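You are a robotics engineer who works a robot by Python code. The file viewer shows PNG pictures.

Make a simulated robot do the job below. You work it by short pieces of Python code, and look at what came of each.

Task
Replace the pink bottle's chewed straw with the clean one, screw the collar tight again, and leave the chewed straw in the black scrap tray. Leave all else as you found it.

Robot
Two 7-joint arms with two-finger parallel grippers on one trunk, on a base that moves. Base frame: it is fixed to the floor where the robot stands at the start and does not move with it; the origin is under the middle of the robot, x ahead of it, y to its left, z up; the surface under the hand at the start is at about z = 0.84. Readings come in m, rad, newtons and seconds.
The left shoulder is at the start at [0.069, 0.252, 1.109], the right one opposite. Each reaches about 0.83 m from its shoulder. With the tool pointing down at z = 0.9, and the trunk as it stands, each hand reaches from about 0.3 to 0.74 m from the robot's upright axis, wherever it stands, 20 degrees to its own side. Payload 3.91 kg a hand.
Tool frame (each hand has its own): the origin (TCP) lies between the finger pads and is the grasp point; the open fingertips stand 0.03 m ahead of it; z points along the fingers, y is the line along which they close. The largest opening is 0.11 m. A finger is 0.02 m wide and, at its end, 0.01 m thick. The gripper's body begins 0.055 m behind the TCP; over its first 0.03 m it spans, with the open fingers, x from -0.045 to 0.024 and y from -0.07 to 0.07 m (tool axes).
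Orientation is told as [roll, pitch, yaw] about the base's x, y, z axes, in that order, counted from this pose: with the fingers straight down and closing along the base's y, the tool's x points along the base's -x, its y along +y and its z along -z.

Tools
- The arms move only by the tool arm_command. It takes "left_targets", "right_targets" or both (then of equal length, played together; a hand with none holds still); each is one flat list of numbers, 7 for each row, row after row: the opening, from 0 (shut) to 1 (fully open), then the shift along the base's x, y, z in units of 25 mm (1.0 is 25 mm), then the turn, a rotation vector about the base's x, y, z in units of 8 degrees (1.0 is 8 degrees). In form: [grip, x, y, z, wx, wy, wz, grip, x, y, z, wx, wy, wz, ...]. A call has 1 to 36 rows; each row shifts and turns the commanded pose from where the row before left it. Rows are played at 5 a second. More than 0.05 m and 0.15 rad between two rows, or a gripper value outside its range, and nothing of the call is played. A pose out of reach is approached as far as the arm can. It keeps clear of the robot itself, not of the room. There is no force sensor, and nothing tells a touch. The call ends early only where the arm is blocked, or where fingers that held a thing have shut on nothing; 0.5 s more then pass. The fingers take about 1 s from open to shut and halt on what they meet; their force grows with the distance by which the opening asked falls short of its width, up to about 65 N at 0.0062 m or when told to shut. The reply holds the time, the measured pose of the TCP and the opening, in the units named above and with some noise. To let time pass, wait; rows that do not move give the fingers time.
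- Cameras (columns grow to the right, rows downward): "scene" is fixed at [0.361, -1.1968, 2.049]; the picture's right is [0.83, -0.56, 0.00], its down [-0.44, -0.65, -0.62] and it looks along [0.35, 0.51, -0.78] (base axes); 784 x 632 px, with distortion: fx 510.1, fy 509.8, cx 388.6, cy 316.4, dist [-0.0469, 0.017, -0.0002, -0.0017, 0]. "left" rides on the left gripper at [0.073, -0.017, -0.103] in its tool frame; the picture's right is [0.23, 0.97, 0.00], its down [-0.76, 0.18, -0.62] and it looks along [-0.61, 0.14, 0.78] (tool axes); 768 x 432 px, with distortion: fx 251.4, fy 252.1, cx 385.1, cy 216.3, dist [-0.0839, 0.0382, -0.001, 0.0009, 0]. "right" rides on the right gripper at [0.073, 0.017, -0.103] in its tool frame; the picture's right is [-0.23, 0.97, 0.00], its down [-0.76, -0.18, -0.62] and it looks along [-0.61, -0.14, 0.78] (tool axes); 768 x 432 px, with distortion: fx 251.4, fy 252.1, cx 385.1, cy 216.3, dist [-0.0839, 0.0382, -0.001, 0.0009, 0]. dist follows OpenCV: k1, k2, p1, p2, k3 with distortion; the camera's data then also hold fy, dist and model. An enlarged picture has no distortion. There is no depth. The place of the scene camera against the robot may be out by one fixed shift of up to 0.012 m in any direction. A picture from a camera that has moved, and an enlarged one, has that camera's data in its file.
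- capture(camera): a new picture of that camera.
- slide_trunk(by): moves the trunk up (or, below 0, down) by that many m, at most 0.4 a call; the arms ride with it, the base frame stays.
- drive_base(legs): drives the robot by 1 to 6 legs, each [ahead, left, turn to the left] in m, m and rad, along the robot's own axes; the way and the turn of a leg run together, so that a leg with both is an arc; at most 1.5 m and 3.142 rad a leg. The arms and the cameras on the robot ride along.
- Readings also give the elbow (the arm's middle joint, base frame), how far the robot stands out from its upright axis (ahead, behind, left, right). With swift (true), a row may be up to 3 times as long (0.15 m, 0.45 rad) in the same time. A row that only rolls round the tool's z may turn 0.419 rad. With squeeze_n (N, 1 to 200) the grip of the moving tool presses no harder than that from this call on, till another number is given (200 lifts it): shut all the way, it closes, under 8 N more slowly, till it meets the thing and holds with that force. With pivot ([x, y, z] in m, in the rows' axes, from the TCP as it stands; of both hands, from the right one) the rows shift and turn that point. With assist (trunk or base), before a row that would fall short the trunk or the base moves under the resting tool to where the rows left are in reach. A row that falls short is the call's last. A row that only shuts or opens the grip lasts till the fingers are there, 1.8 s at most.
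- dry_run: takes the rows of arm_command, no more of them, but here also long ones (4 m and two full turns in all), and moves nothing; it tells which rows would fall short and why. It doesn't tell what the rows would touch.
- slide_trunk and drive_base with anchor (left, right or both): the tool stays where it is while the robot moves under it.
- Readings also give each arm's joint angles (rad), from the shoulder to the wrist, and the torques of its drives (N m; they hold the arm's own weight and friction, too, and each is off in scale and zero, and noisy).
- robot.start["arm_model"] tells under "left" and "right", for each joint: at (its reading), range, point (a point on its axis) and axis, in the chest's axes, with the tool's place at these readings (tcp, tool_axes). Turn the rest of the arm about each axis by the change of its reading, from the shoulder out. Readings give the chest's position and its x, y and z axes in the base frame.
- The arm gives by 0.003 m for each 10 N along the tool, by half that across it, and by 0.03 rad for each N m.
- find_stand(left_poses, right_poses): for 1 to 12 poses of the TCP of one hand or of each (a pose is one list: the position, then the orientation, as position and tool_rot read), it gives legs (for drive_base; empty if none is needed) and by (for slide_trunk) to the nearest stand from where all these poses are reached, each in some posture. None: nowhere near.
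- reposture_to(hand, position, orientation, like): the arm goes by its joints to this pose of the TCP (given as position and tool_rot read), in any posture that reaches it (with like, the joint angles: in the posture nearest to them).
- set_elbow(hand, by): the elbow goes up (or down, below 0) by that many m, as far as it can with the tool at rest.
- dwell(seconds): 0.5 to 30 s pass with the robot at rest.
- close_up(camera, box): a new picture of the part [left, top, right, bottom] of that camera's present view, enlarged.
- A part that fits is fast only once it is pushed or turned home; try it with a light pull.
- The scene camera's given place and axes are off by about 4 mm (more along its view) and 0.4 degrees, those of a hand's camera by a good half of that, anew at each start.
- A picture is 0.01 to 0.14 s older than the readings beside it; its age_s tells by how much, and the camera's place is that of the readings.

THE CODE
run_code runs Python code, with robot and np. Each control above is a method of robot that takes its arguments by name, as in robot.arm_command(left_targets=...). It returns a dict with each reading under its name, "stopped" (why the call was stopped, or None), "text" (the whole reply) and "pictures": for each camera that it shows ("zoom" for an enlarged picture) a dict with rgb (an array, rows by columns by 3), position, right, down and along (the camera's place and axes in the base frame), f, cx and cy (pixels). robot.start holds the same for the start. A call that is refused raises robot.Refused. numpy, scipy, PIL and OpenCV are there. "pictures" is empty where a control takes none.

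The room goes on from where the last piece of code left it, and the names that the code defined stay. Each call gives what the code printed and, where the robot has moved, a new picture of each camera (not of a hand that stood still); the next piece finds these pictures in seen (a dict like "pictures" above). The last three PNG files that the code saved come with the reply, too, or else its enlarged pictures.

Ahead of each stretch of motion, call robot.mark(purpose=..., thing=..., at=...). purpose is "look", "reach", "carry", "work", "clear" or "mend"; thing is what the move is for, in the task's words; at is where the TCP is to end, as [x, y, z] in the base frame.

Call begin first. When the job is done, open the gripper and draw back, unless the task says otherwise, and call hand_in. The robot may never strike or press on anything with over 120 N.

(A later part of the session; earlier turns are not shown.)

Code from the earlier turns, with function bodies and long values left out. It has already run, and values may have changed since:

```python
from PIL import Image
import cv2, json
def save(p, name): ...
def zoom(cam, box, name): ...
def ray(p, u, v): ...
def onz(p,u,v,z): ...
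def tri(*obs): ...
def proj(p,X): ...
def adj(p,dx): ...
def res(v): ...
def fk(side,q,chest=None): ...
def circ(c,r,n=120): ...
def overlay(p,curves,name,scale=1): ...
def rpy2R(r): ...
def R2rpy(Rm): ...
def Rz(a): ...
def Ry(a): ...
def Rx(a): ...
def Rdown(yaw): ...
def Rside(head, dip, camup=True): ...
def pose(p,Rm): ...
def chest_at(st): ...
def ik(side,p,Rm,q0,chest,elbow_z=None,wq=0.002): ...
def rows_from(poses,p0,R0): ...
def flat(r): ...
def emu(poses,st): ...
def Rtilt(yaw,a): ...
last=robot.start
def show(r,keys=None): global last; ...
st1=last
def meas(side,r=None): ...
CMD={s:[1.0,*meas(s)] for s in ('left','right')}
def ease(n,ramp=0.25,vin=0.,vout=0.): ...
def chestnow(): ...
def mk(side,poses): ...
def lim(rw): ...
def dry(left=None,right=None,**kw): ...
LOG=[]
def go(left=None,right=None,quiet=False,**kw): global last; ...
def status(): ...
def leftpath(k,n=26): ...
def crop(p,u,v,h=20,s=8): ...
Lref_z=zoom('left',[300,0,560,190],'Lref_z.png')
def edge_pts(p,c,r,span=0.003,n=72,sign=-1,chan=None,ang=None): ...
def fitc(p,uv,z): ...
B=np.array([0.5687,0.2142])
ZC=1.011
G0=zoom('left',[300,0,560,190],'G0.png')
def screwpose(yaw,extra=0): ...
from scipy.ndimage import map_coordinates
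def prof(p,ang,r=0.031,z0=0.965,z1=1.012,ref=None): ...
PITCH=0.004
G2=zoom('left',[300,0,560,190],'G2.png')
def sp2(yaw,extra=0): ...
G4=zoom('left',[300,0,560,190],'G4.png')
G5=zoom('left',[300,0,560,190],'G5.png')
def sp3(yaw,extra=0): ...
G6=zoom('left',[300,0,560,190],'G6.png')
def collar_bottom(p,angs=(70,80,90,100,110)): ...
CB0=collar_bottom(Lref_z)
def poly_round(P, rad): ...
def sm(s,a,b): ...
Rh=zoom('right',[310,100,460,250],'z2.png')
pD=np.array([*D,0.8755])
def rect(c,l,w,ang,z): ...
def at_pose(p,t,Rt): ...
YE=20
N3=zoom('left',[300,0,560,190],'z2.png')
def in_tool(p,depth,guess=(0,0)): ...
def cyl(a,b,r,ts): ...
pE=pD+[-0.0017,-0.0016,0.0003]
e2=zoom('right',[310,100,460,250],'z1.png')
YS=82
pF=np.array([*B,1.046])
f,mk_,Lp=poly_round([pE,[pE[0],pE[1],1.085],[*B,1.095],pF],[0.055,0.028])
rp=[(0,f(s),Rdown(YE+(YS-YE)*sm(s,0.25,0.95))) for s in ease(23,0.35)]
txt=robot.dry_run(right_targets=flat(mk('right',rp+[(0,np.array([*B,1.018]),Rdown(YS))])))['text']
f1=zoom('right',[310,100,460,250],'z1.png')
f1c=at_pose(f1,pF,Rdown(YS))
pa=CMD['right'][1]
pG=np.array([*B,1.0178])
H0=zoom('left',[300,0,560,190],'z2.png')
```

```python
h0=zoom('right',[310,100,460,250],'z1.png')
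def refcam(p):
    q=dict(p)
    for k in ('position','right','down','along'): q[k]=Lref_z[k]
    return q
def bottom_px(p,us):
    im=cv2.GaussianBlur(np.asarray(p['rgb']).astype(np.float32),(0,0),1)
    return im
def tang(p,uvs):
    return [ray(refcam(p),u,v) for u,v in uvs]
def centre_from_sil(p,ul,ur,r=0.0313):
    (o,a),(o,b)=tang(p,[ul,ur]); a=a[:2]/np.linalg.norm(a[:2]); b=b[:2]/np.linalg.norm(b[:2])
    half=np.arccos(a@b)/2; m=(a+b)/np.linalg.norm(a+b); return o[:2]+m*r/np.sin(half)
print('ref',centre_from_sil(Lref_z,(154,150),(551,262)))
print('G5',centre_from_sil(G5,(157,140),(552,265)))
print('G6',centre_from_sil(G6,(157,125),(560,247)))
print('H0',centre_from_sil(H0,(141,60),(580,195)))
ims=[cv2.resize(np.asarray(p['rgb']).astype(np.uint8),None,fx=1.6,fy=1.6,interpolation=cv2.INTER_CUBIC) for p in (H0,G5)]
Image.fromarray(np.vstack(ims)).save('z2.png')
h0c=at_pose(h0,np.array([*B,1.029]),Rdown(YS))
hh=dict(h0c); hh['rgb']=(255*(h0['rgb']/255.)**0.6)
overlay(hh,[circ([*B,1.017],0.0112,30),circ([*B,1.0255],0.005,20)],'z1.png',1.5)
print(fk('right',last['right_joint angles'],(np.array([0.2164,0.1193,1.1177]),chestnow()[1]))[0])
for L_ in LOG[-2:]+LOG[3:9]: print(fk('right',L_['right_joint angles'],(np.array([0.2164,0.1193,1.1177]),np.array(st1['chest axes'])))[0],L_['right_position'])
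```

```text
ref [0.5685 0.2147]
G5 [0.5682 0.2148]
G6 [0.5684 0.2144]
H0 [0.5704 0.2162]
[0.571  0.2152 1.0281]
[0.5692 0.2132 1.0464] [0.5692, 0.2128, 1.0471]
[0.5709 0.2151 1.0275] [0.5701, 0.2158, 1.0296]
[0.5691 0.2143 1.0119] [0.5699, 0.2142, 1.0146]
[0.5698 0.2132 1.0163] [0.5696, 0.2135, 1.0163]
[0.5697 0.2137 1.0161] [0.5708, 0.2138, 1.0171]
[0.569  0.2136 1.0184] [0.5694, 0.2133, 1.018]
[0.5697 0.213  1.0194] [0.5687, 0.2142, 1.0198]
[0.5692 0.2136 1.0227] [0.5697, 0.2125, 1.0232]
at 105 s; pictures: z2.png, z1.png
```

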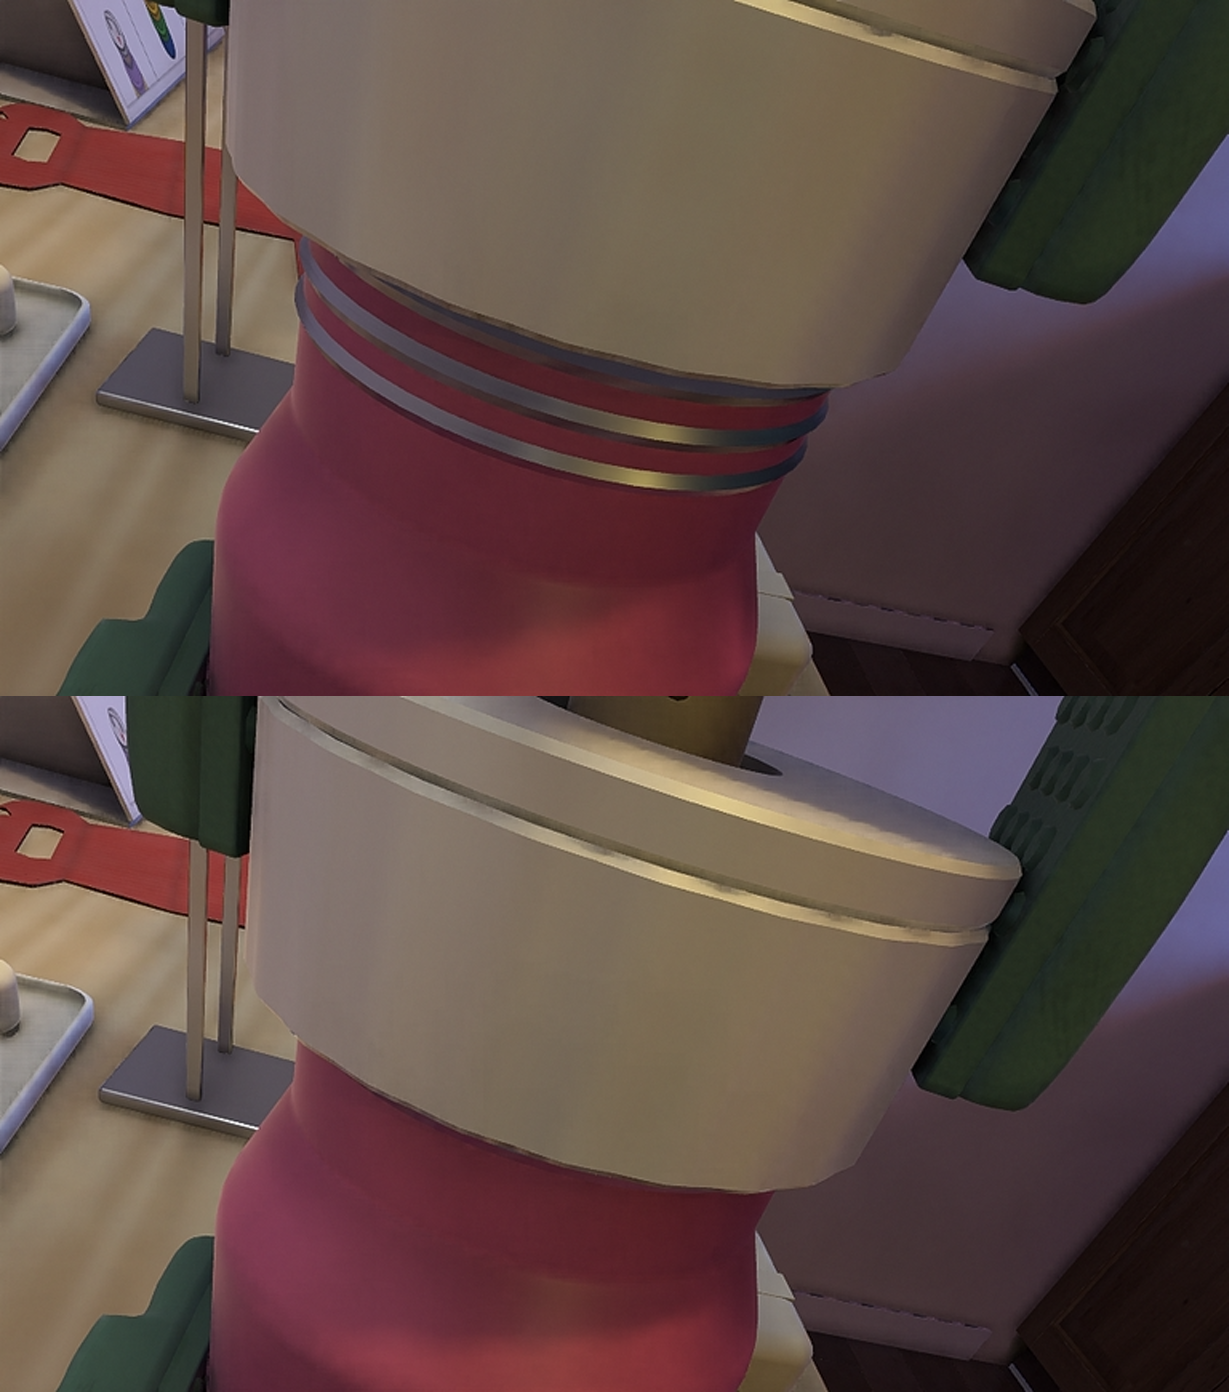

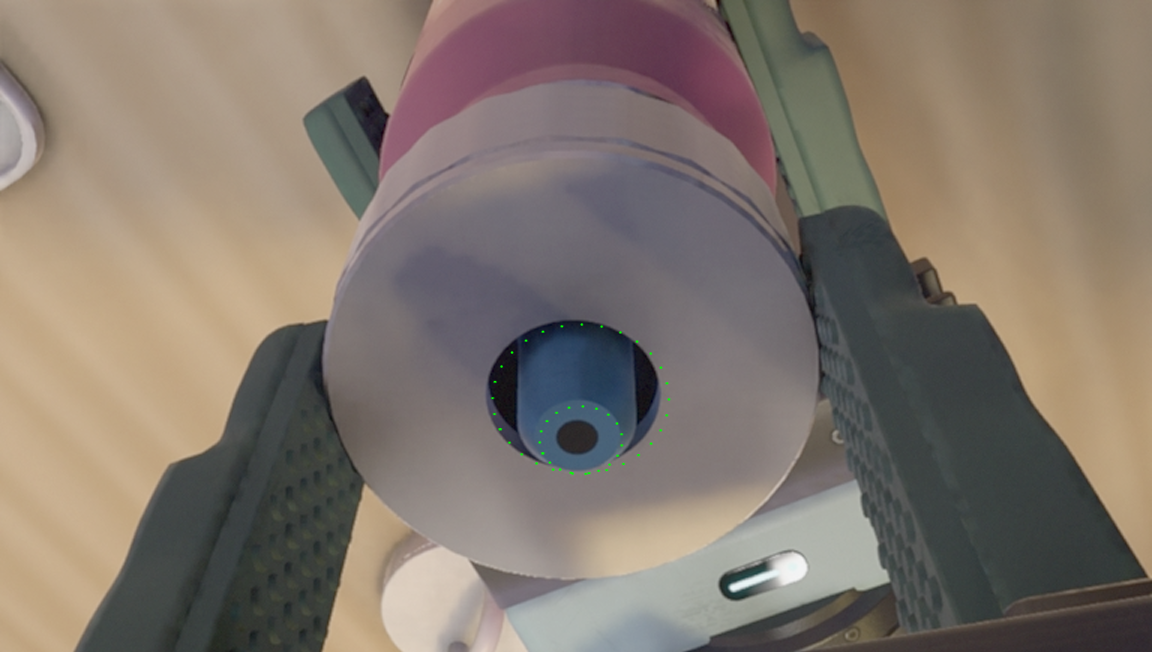

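```python
robot.mark(purpose='mend',thing='collar',at=[float(B[0]),float(B[1]),1.019])
pa=CMD['right'][1]; pH=np.array([*B,1.028])
r=go(right=[(0,pa+(pH-pa)*s,Rdown(YS)) for s in ease(3,0.45)])
H1=zoom('left',[300,0,560,190],'z2.png'); print(collar_bottom(H1)-CB0)
h1=zoom('right',[310,100,460,250],'z1.png')
CHM=(np.array([0.2164,0.1193,1.1177]),np.array(st1['chest axes']))
print(fk('right',last['right_joint angles'],CHM)[0])
```

```text
left t 105.3 p [0.5666 0.2173 0.9261] err [-0.0021 -0.0006  0.0005] roterr [ 0.    -0.003 -0.001] w 0.0648
   q [1.281, 0.801, -1.082, 2.0, 2.255, -0.665, 1.906] tau [13.27, 3.04, 6.84, 3.03, 0.77, 0.11, -0.06] elbow [0.3326, 0.6189, 0.9396]
right t 105.3 p [0.5706 0.2133 1.03  ] err [ 0.0019 -0.0009  0.002 ] roterr [0.    0.002 0.001] w 0.0617
   q [2.265, 0.157, -1.442, 1.731, -1.36, 1.695, -2.794] tau [13.7, 2.25, 8.17, -1.56, -0.04, -0.02, 0.2] elbow [0.6022, -0.0881, 1.1764]
   chest [0.2163, 0.1197, 1.1195]
[0.0141 0.0142 0.0143 0.0142 0.0145]
[0.5699 0.2139 1.0277]
at 105 s; pictures: scene, z2.png, z1.png
```

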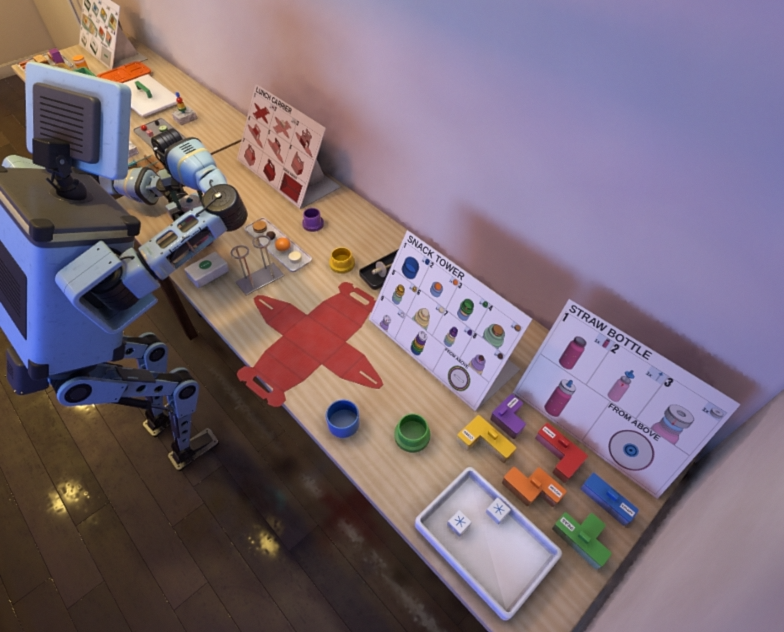

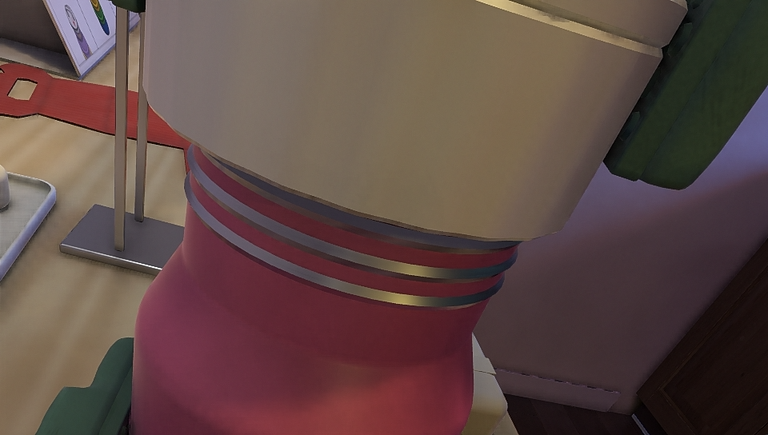

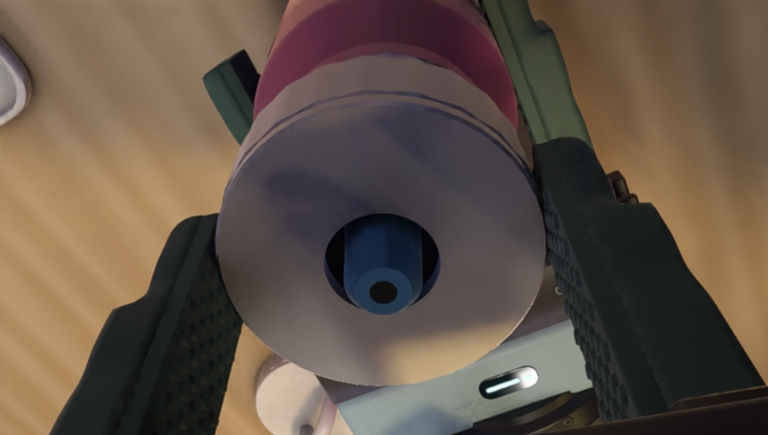

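```python
def sil(p,zs,side):
    q=refcam(p); im=np.asarray(p['rgb']).astype(np.float32); ims=[cv2.GaussianBlur(im[...,j],(0,0),0.7) for j in range(3)]
    o=q['position']; d=B-o[:2]; a0=np.arctan2(d[1],d[0]); L=np.linalg.norm(d); h=np.arcsin(0.0313/L); Lt=L*np.cos(h)
    aa=a0+side*(h+np.linspace(-0.02,0.035,221)); g=0
    for z in zs:
        uv=proj(q,np.c_[o[0]+Lt*np.cos(aa),o[1]+Lt*np.sin(aa),np.full(len(aa),z)])
        g=g+sum(np.abs(np.gradient(map_coordinates(x,[uv[:,1],uv[:,0]],order=1))) for x in ims)
    from scipy.signal import find_peaks
    pk,_=find_peaks(g,height=g.max()*0.3)
    return [(round(float(side*(aa[i]-a0)-h)*Lt*1000,2),round(float(g[i]/g.max()),2)) for i in pk]
for nm,p,dz in (('ref',Lref_z,0),('G2',G2,0.0036),('G4',G4,0.0062),('G5',G5,0.0073),('G6',G6,0.0104),('H0',H0,0.016),('H1',H1,0.0165)):
    print(nm,'+x side',sil(p,np.linspace(0.979,0.986,12)+dz,1),'-x side',sil(p,np.linspace(0.979,0.983,8)+dz,-1))
overlay(refcam(H1),[circ([*B,0.9774+0.0165],0.031)],'z1.png',2)
overlay(refcam(G5),[circ([*B,0.9774+0.0073],0.031)],'z2.png',2)
overlay(refcam(N3),[circ([*B,0.9965],0.0255),circ([*B,0.9935],0.0255)],'z3.png',2)
```

```text
ref +x side [(np.float64(1.32), 1.0), (np.float64(2.73), 0.94)] -x side [(np.float64(0.43), 1.0)]
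G2 +x side [(np.float64(0.21), 0.78), (np.float64(0.82), 1.0), (np.float64(1.12), 0.32), (np.float64(2.23), 0.83)] -x side [(np.float64(0.34), 1.0)]
G4 +x side [(np.float64(-0.8), 1.0), (np.float64(0.16), 0.62), (np.float64(0.8), 0.44), (np.float64(0.98), 0.32), (np.float64(2.1), 0.37), (np.float64(2.21), 0.4)] -x side [(np.float64(0.5), 1.0)]
G5 +x side [(np.float64(0.18), 1.0), (np.float64(0.75), 0.44), (np.float64(0.91), 0.37), (np.float64(0.96), 0.37), (np.float64(2.1), 0.38), (np.float64(2.21), 0.35)] -x side [(np.float64(-1.34), 0.33), (np.float64(-1.28), 0.34), (np.float64(0.43), 1.0)]
G6 +x side [(np.float64(0.09), 1.0), (np.float64(1.03), 0.85), (np.float64(1.3), 0.48), (np.float64(2.48), 0.6)] -x side [(np.float64(-0.36), 0.6), (np.float64(0.16), 1.0)]
H0 +x side [(np.float64(2.19), 1.0), (np.float64(2.46), 0.86)] -x side [(np.float64(-0.68), 1.0)]
H1 +x side [(np.float64(1.94), 1.0), (np.float64(2.48), 0.9)] -x side [(np.float64(-0.59), 1.0)]
at 105 s; pictures: z1.png, z2.png, z3.png
```

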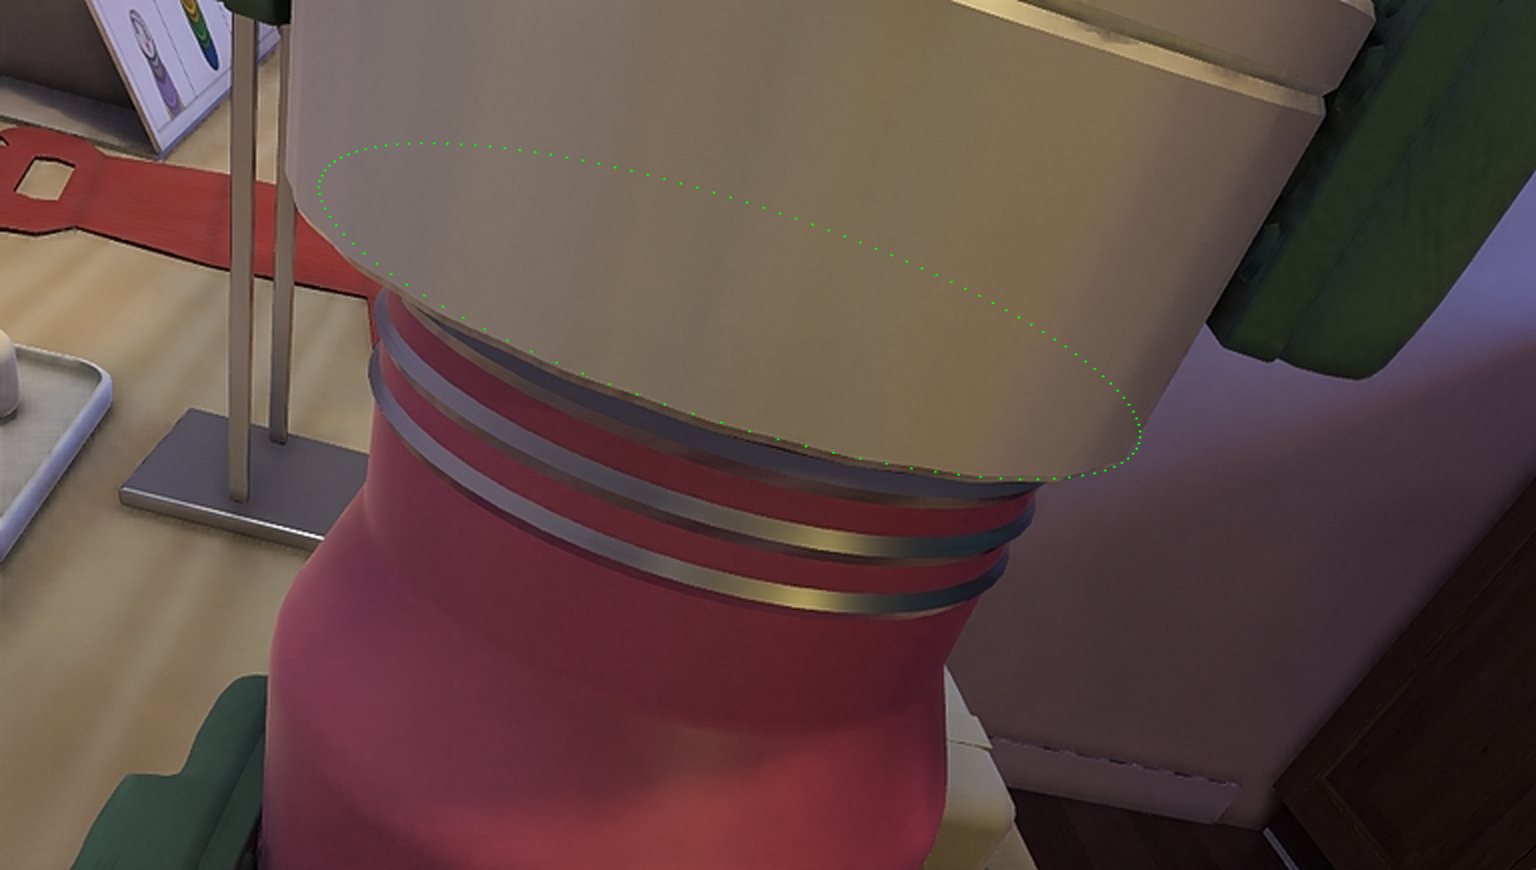

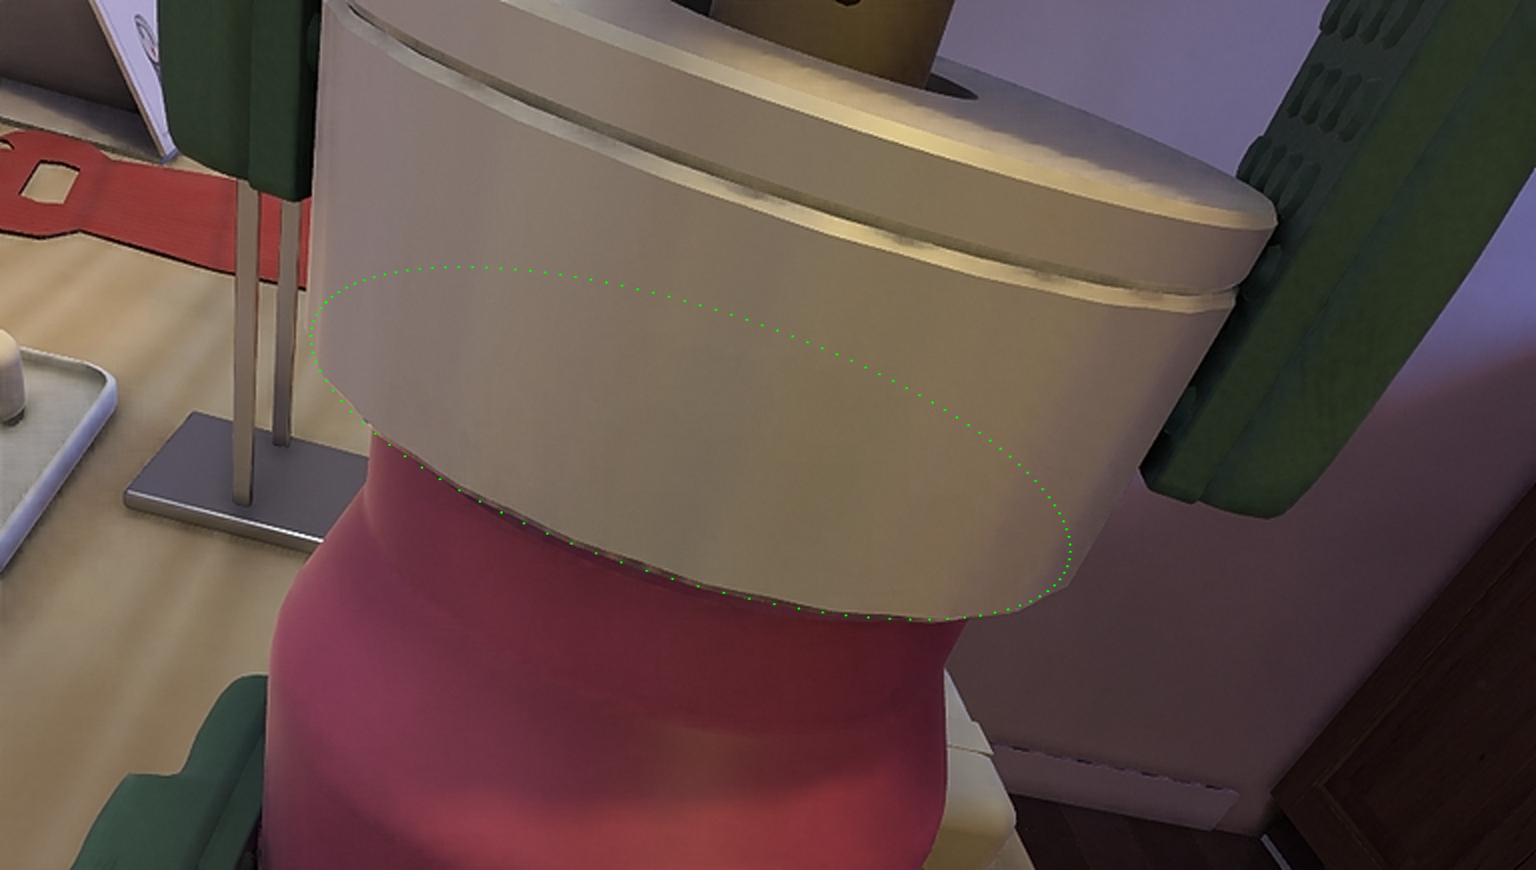

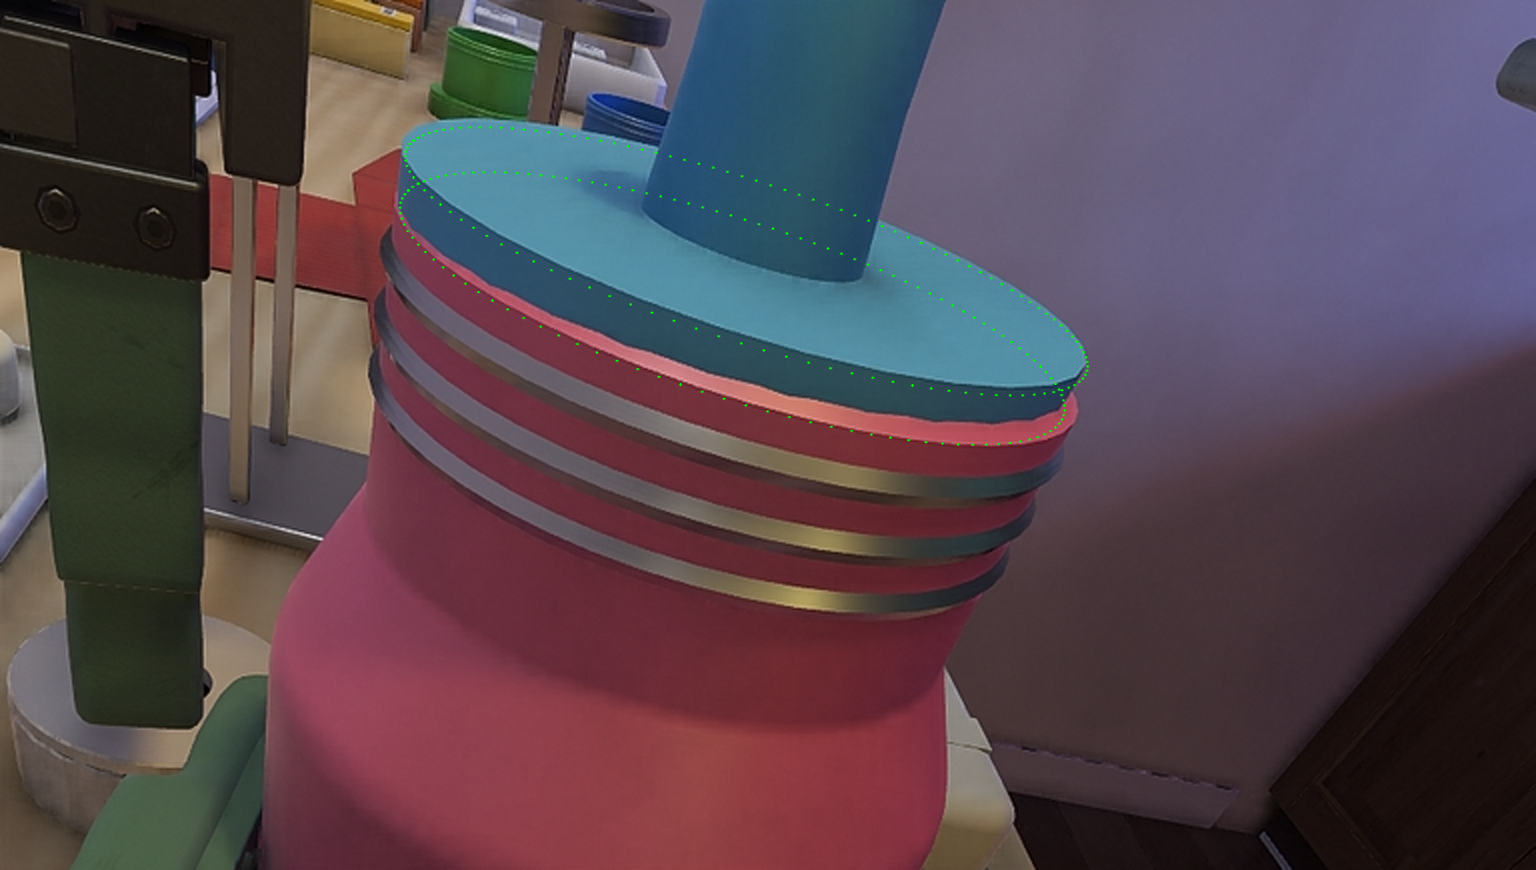

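```python
B2=B+[-0.0015,-0.0006]
rp=[(0,np.array([*(B+B2)/2,1.0286]),Rdown(YS)),(0,np.array([*B2,1.0286]),Rdown(YS))]+[(0,np.array([*B2,z]),Rdown(YS)) for z in (1.0278,1.0265,1.025,1.023)]
r=go(right=rp)
H2=zoom('left',[300,0,560,190],'z2.png'); print(collar_bottom(H2)-CB0)
print(fk('right',last['right_joint angles'],CHM)[0])
dz=0.012; print('+x side',sil(H2,np.linspace(0.982,0.988,12)+dz,1),'-x side',sil(H2,np.linspace(0.980,0.983,8)+dz,-1))
```

```text
left t 106.8 p [0.567  0.2175 0.926 ] err [-0.0017 -0.0004  0.0004] roterr [-0.004 -0.    -0.   ] w 0.0648
   q [1.278, 0.799, -1.08, 1.997, 2.258, -0.668, 1.904] tau [14.51, 3.15, 6.71, 3.34, 0.59, 0.39, 0.01] elbow [0.3323, 0.621, 0.9395]
right t 106.8 p [0.5686 0.2124 1.0248] err [ 0.0014 -0.0012  0.0018] roterr [0.002 0.002 0.003] w 0.0617
   q [2.255, 0.164, -1.447, 1.747, -1.368, 1.688, -2.789] tau [14.08, 2.42, 8.3, -1.16, 0.09, 0.06, 0.09] elbow [0.6058, -0.0909, 1.1742]
   chest [0.2163, 0.1197, 1.1197]
[0.0104 0.0105 0.0108 0.0106 0.0109]
[0.5686 0.2119 1.0221]
+x side [(np.float64(-0.43), 1.0), (np.float64(0.96), 0.92), (np.float64(1.21), 0.36), (np.float64(2.42), 0.63)] -x side [(np.float64(-1.62), 0.3), (np.float64(-1.55), 0.3), (np.float64(0.18), 1.0)]
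at 107 s; pictures: scene, right, z2.png
```

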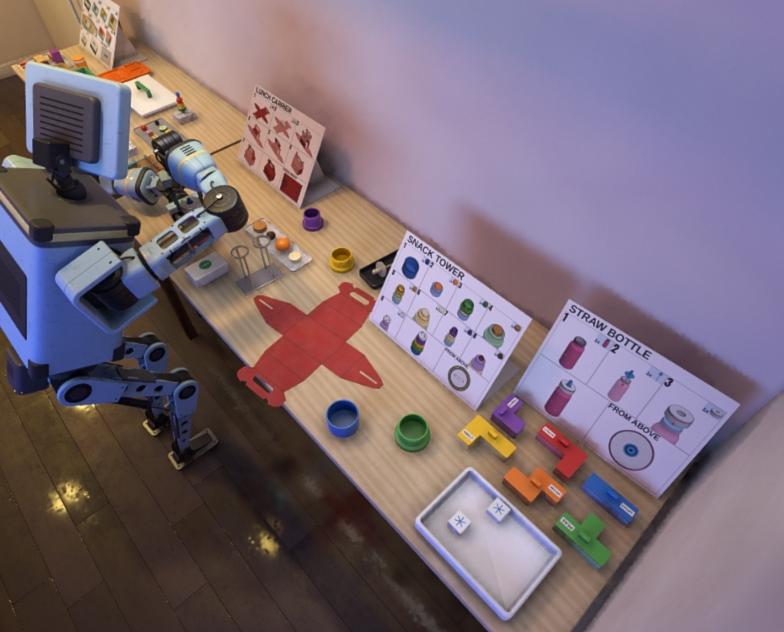

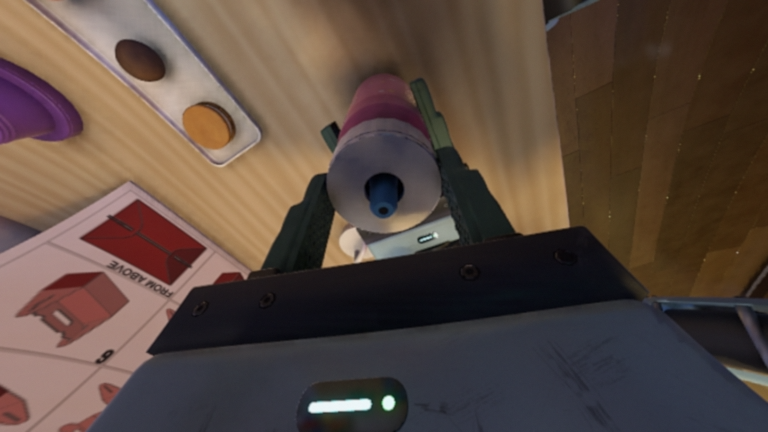

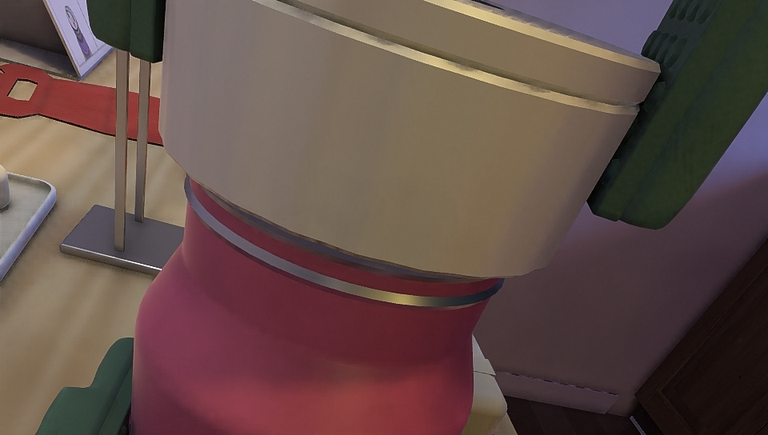

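```python
robot.mark(purpose='work',thing='collar (screw tight)',at=[float(B[0]),float(B[1]),ZC])
B3=B+[-0.0009,-0.0001]
Z1=1.0182
def sc1(yaw): return (0,np.array([*B3,Z1-PITCH*(YS-yaw)/360]),Rdown(yaw))
rp=[(0,np.array([*B2,1.0213]),Rdown(YS)),(0,np.array([*(B2+B3)/2,1.0195]),Rdown(YS)),sc1(YS)]+[sc1(YS-150*s) for s in ease(21,0.15)]
r=go(right=rp)
H3=zoom('left',[300,0,560,190],'z2.png'); print(collar_bottom(H3)-CB0)
print(fk('right',last['right_joint angles'],CHM)[0])
```

```text
left t 111.9 p [0.5669 0.2176 0.926 ] err [-0.0018 -0.0003  0.0004] roterr [-0.004 -0.    -0.002] w 0.0648
   q [1.279, 0.799, -1.077, 1.997, 2.262, -0.67, 1.904] tau [14.34, 2.61, 6.86, 4.37, 0.62, 0.22, -0.02] elbow [0.3294, 0.6233, 0.9367]
right t 111.9 p [0.5687 0.2139 1.0196] err [ 0.0009 -0.0002  0.0031] roterr [ 0.005 -0.004 -0.001] w 0.0617
   q [2.449, 0.164, -1.662, 1.749, -1.218, 1.478, -0.223] tau [13.6, 3.28, 7.02, -2.53, 0.0, -0.23, 0.17] elbow [0.5926, -0.0966, 1.2269]
   chest [0.2171, 0.12, 1.1184]
[0.0066 0.0067 0.0066 0.0066 0.0067]
[0.5687 0.2138 1.0191]
at 112 s; pictures: scene, right, z2.png
```

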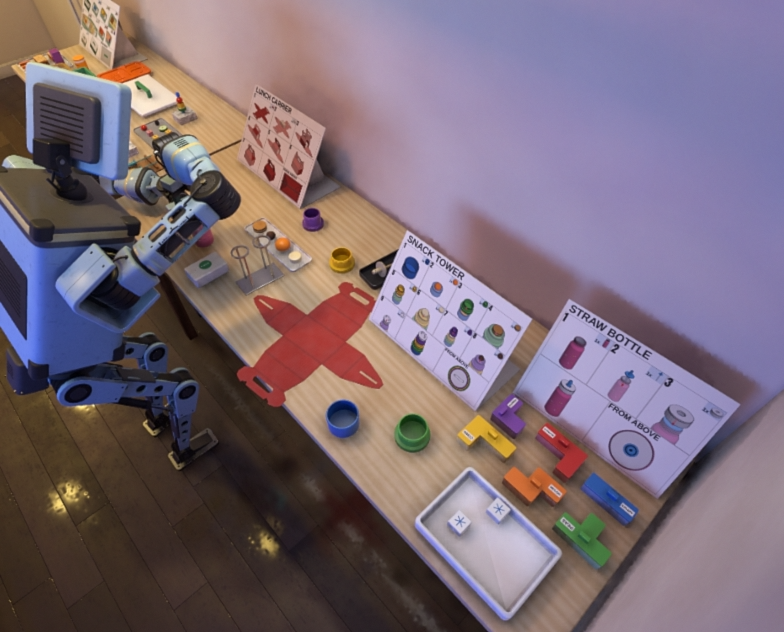

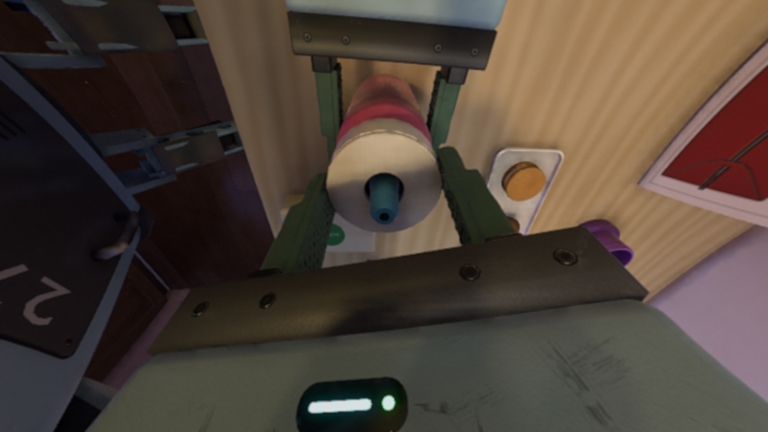

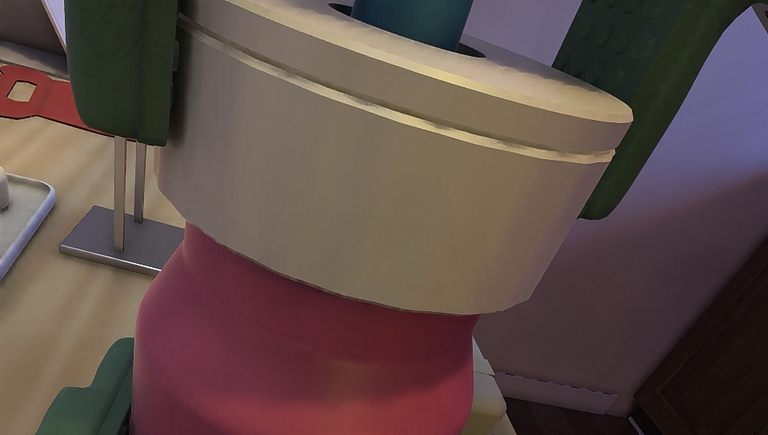

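```python
REM=598
def relief(p,s): return (p[0],p[1]+[0,0,0.001*s],p[2])
rp=[relief(sc1(-68-162*s),s) for s in ease(23,0.15)]
r=go(right=rp); REM-=162
H4=zoom('left',[300,0,560,190],'z1.png'); h=(collar_bottom(H4)-CB0); print(h, PITCH*REM/360)
assert abs(np.median(h)-PITCH*REM/360)<0.0005
def regrip(ya,yb):
    pz=np.array([*B3,ZC+PITCH*REM/360])
    n=int(np.ceil(abs(yb-ya)/19.3))
    return [(0.55,pz,Rdown(ya)),(0.72,pz,Rdown(ya))]+[(0.72,pz,Rdown(ya+(yb-ya)*s)) for s in ease(n,0.18)]+[(0.6,pz,Rdown(yb)),(0,pz,Rdown(yb))]
def sc2(yaw,y0): return (0,np.array([*B3,ZC+PITCH*(REM-(y0-yaw))/360-0.0004]),Rdown(yaw))
r=go(right=regrip(-230,10))
r=go(right=[sc2(10-240*s,10) for s in ease(32,0.12)]); REM-=240
H5=zoom('left',[300,0,560,190],'z2.png'); print(collar_bottom(H5)-CB0, PITCH*REM/360)
```

```text
left t 116.6 p [0.5665 0.2177 0.926 ] err [-0.0022 -0.0002  0.0004] roterr [-0.005 -0.004  0.001] w 0.0648
   q [1.276, 0.799, -1.077, 1.998, 2.262, -0.67, 1.899] tau [13.95, 3.06, 7.33, 3.0, 0.66, 0.68, 0.09] elbow [0.3294, 0.6233, 0.9367]
right t 116.6 p [0.568  0.2139 1.0173] err [ 0.0002 -0.0002  0.0016] roterr [-0.003 -0.005  0.004] w 0.0617
   q [2.737, 0.087, -1.974, 1.751, -0.941, 1.199, 2.45] tau [13.59, 3.99, 6.97, -3.73, 0.38, -0.28, 0.25] elbow [0.5448, -0.0782, 1.3036]
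   chest [0.2172, 0.12, 1.1186]
[0.0048 0.0048 0.0049 0.0048 0.0048] 0.004844444444444445
left t 121.4 p [0.567  0.2177 0.926 ] err [-0.0017 -0.0002  0.0004] roterr [-0.003  0.    -0.002] w 0.0648
   q [1.279, 0.801, -1.079, 1.998, 2.26, -0.667, 1.906] tau [13.83, 2.67, 7.03, 3.72, 0.7, 0.28, -0.05] elbow [0.3295, 0.6216, 0.9392]
right t 121.4 p [0.5696 0.2147 1.0185] err [0.0018 0.0006 0.0027] roterr [0.002 0.002 0.001] w 0.0611
   q [2.302, 0.164, -1.513, 1.744, -1.335, 1.623, -1.546] tau [14.57, 1.95, 8.67, -1.8, 0.01, -0.19, 0.07] elbow [0.6035, -0.0916, 1.1853]
   chest [0.2171, 0.1199, 1.1189]
left t 128.1 p [0.5669 0.2175 0.9259] err [-0.0018 -0.0004  0.0003] roterr [-0.003  0.    -0.003] w 0.0648
   q [1.281, 0.799, -1.08, 1.998, 2.258, -0.668, 1.908] tau [13.42, 3.34, 6.92, 3.91, 0.67, 0.29, -0.01] elbow [0.3299, 0.6228, 0.9393]
right t 128.1 p [0.5693 0.2152 1.0163] err [0.0015 0.0011 0.0035] roterr [-0.001  0.002  0.004] w 0.0611
   q [2.71, 0.094, -1.953, 1.747, -0.962, 1.216, 2.463] tau [13.23, 3.47, 5.76, -3.49, -0.08, -0.15, 0.23] elbow [0.552, -0.0806, 1.2978]
   chest [0.2171, 0.12, 1.1183]
[0.002  0.0019 0.002  0.002  0.002 ] 0.002177777777777778
at 128 s; pictures: scene, right, z1.png, z2.png
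```

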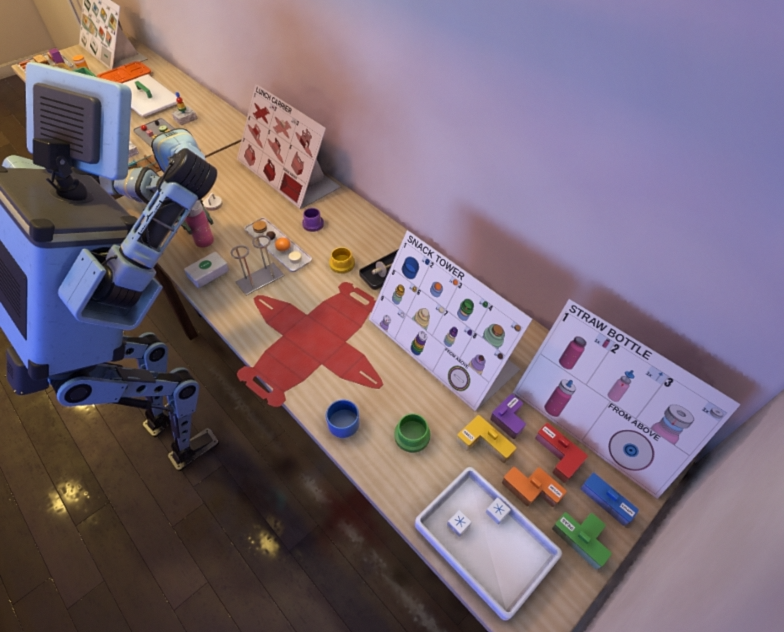

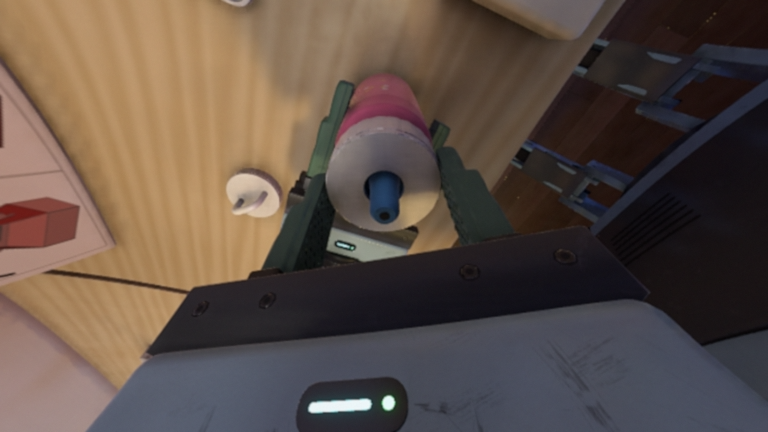

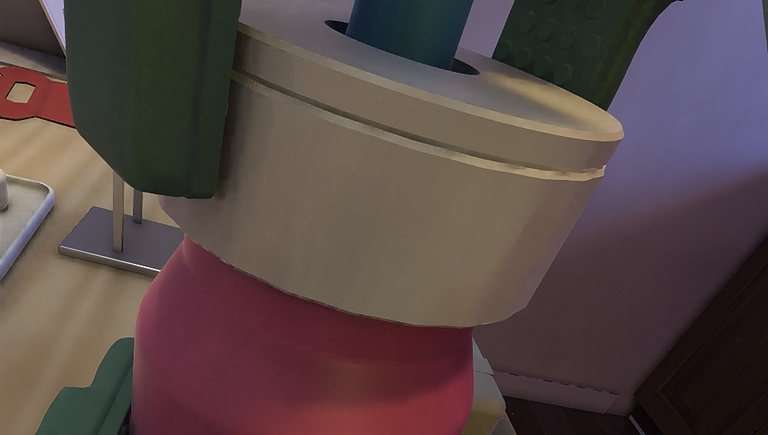

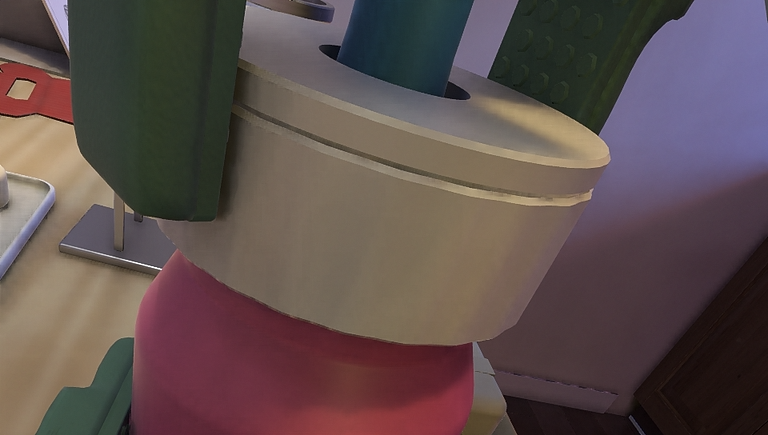

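```python
r=go(right=regrip(-230,0),quiet=True)
r=go(right=[sc2(-174*s,0) for s in ease(25,0.17)])
H6=zoom('left',[300,0,560,190],'z2.png'); print(collar_bottom(H6)-CB0, PITCH*(REM-174)/360)
```

```text
left t 138.0 p [0.567  0.2179 0.926 ] err [-0.0017 -0.      0.0004] roterr [-0.003  0.002 -0.014] w 0.0648
   q [1.279, 0.794, -1.075, 1.988, 2.269, -0.688, 1.897] tau [13.61, 1.58, 6.83, 4.38, 0.85, 0.27, 0.0] elbow [0.3341, 0.6185, 0.9396]
right t 138.0 p [0.5686 0.2147 1.0137] err [0.0008 0.0006 0.0029] roterr [-0.    -0.005  0.017] w 0.0613
   q [2.574, 0.136, -1.813, 1.751, -1.108, 1.339, 1.559] tau [13.27, 2.74, 6.07, -4.12, -0.13, -0.34, 0.56] elbow [0.5737, -0.0904, 1.2608]
   chest [0.2171, 0.1199, 1.1186]
[-0.0001  0.0001  0.0002 -0.0001  0.0001] 0.00024444444444444443
at 138 s; pictures: scene, right, z2.png
```

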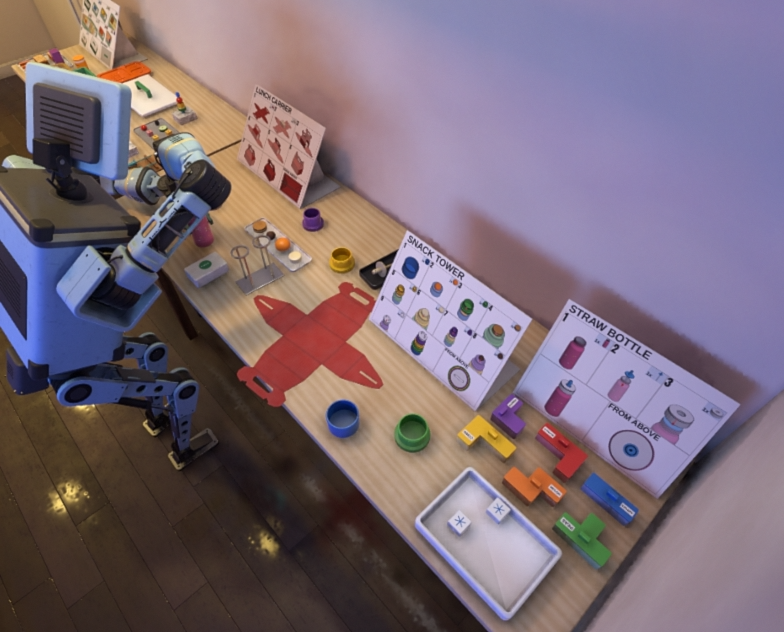

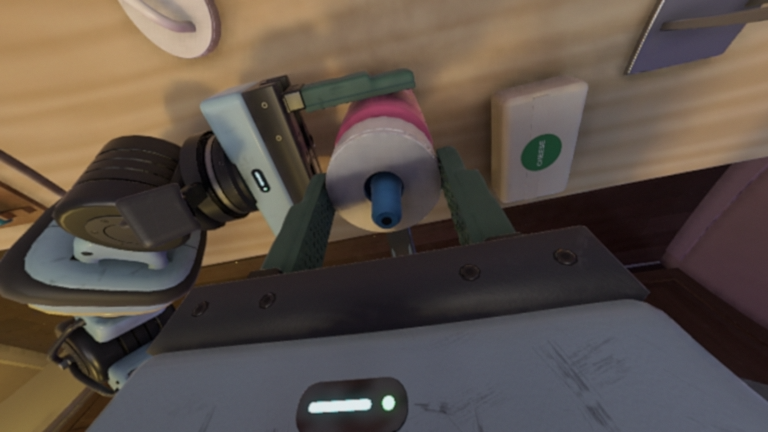

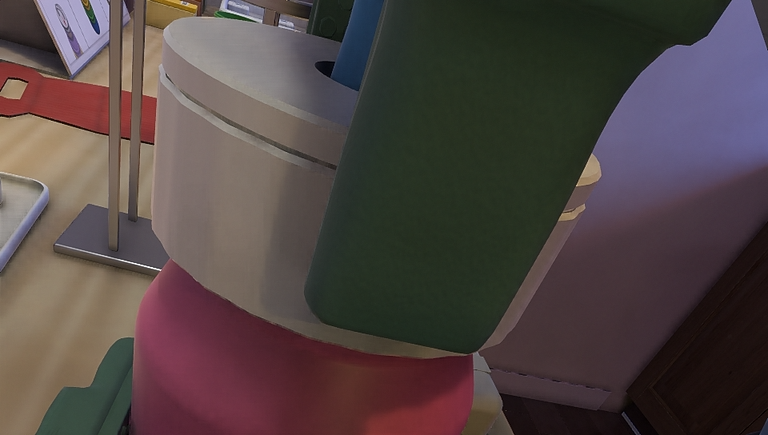

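```python
r=go(right=[sc2(-176,0),sc2(-178,0)])
H7=zoom('left',[300,0,560,190],'z2.png'); print(collar_bottom(H7)-CB0)
k1=zoom('right',[310,60,460,240],'z1.png')
```

```text
left t 138.7 p [0.5666 0.2179 0.9259] err [-0.0021 -0.      0.0003] roterr [-0.004  0.001 -0.028] w 0.0648
   q [1.283, 0.791, -1.073, 1.983, 2.274, -0.703, 1.892] tau [14.73, 1.8, 7.26, 3.75, 0.85, 0.74, 0.05] elbow [0.3337, 0.6187, 0.9378]
right t 138.7 p [0.5681 0.2145 1.0136] err [0.0003 0.0004 0.0028] roterr [-0.001 -0.005  0.027] w 0.0613
   q [2.581, 0.134, -1.82, 1.754, -1.103, 1.332, 1.616] tau [13.5, 3.8, 6.4, -3.89, -0.01, -0.29, 0.94] elbow [0.5718, -0.0894, 1.2653]
   chest [0.2172, 0.12, 1.1186]
[-0.0001  0.      0.0002 -0.      0.    ]
at 139 s; pictures: scene, right, z2.png, z1.png
```

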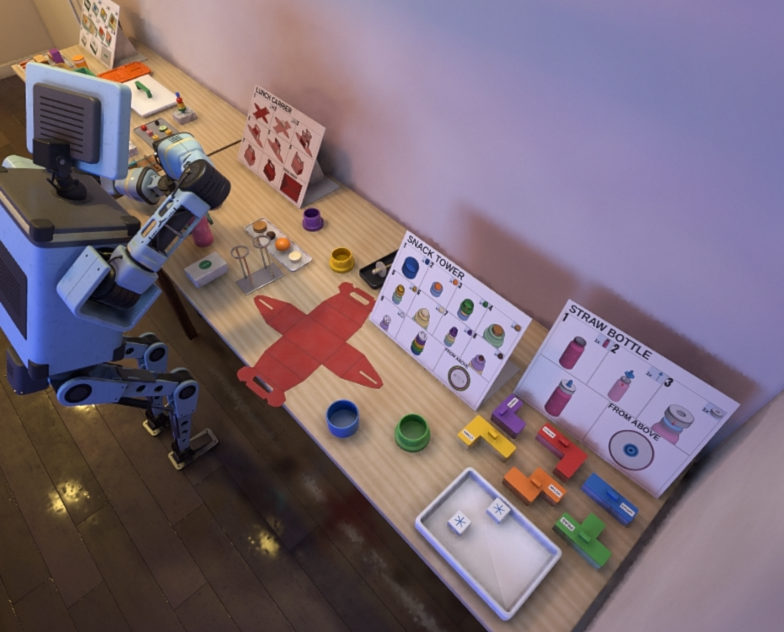

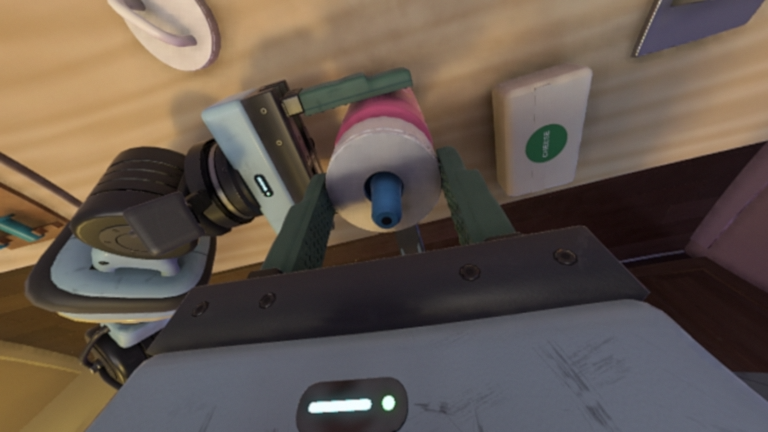

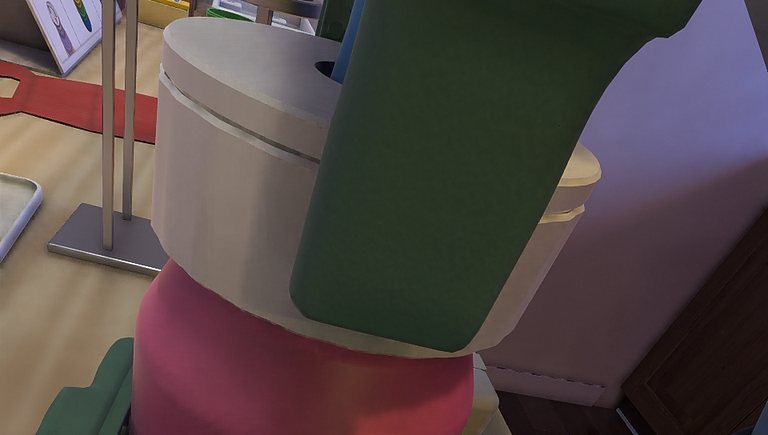

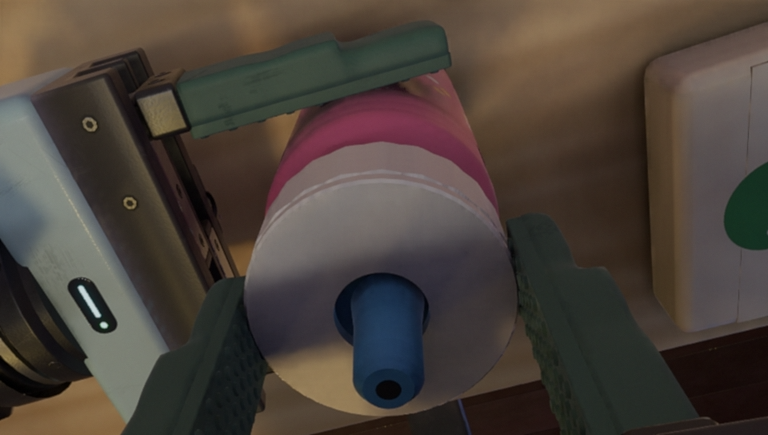

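```python
def enh(p,box,s=3):
    x0,y0_,x1,y1=box; im=np.asarray(p['rgb']).astype(np.float32)[y0_:y1,x0:x1]
    return cv2.resize(im,None,fx=s,fy=s,interpolation=cv2.INTER_CUBIC).clip(0,255).astype(np.uint8)
Image.fromarray(np.hstack([enh(p,(130,0,300,380)) for p in (Lref_z,H6,H7)])).save('z1.png')
def edge_v(p,u,v0,v1):
    im=cv2.GaussianBlur(np.asarray(p['rgb']).astype(np.float32),(0,0),0.8); vv=np.arange(v0,v1,0.1)
    ra=map_coordinates(im[...,1]/(im[...,0]+5),[vv,np.full(len(vv),u)],order=3); return vv[np.argmax(np.abs(np.gradient(ra)))]
us=np.arange(180,290,5)
for nm,p in (('ref',Lref_z),('G0',G0),('H6',H6),('H7',H7)):
    ref=np.array([edge_v(Lref_z,u,255,345) for u in us])
    e=np.array([edge_v(p,u,v-6,v+6) for u,v in zip(us,ref)])
    sh=np.array([edge_v(p,u,275,310)-edge_v(Lref_z,u,275,310) for u in range(144,153)])
    print(nm,'collar edge px',(e-ref).mean().round(2),'shoulder px',sh.mean().round(2))
```

```text
ref collar edge px 0.0 shoulder px 0.0
G0 collar edge px 0.08 shoulder px 0.37
H6 collar edge px -0.29 shoulder px -0.81
H7 collar edge px -0.25 shoulder px -0.68
at 139 s; pictures: z1.png
```

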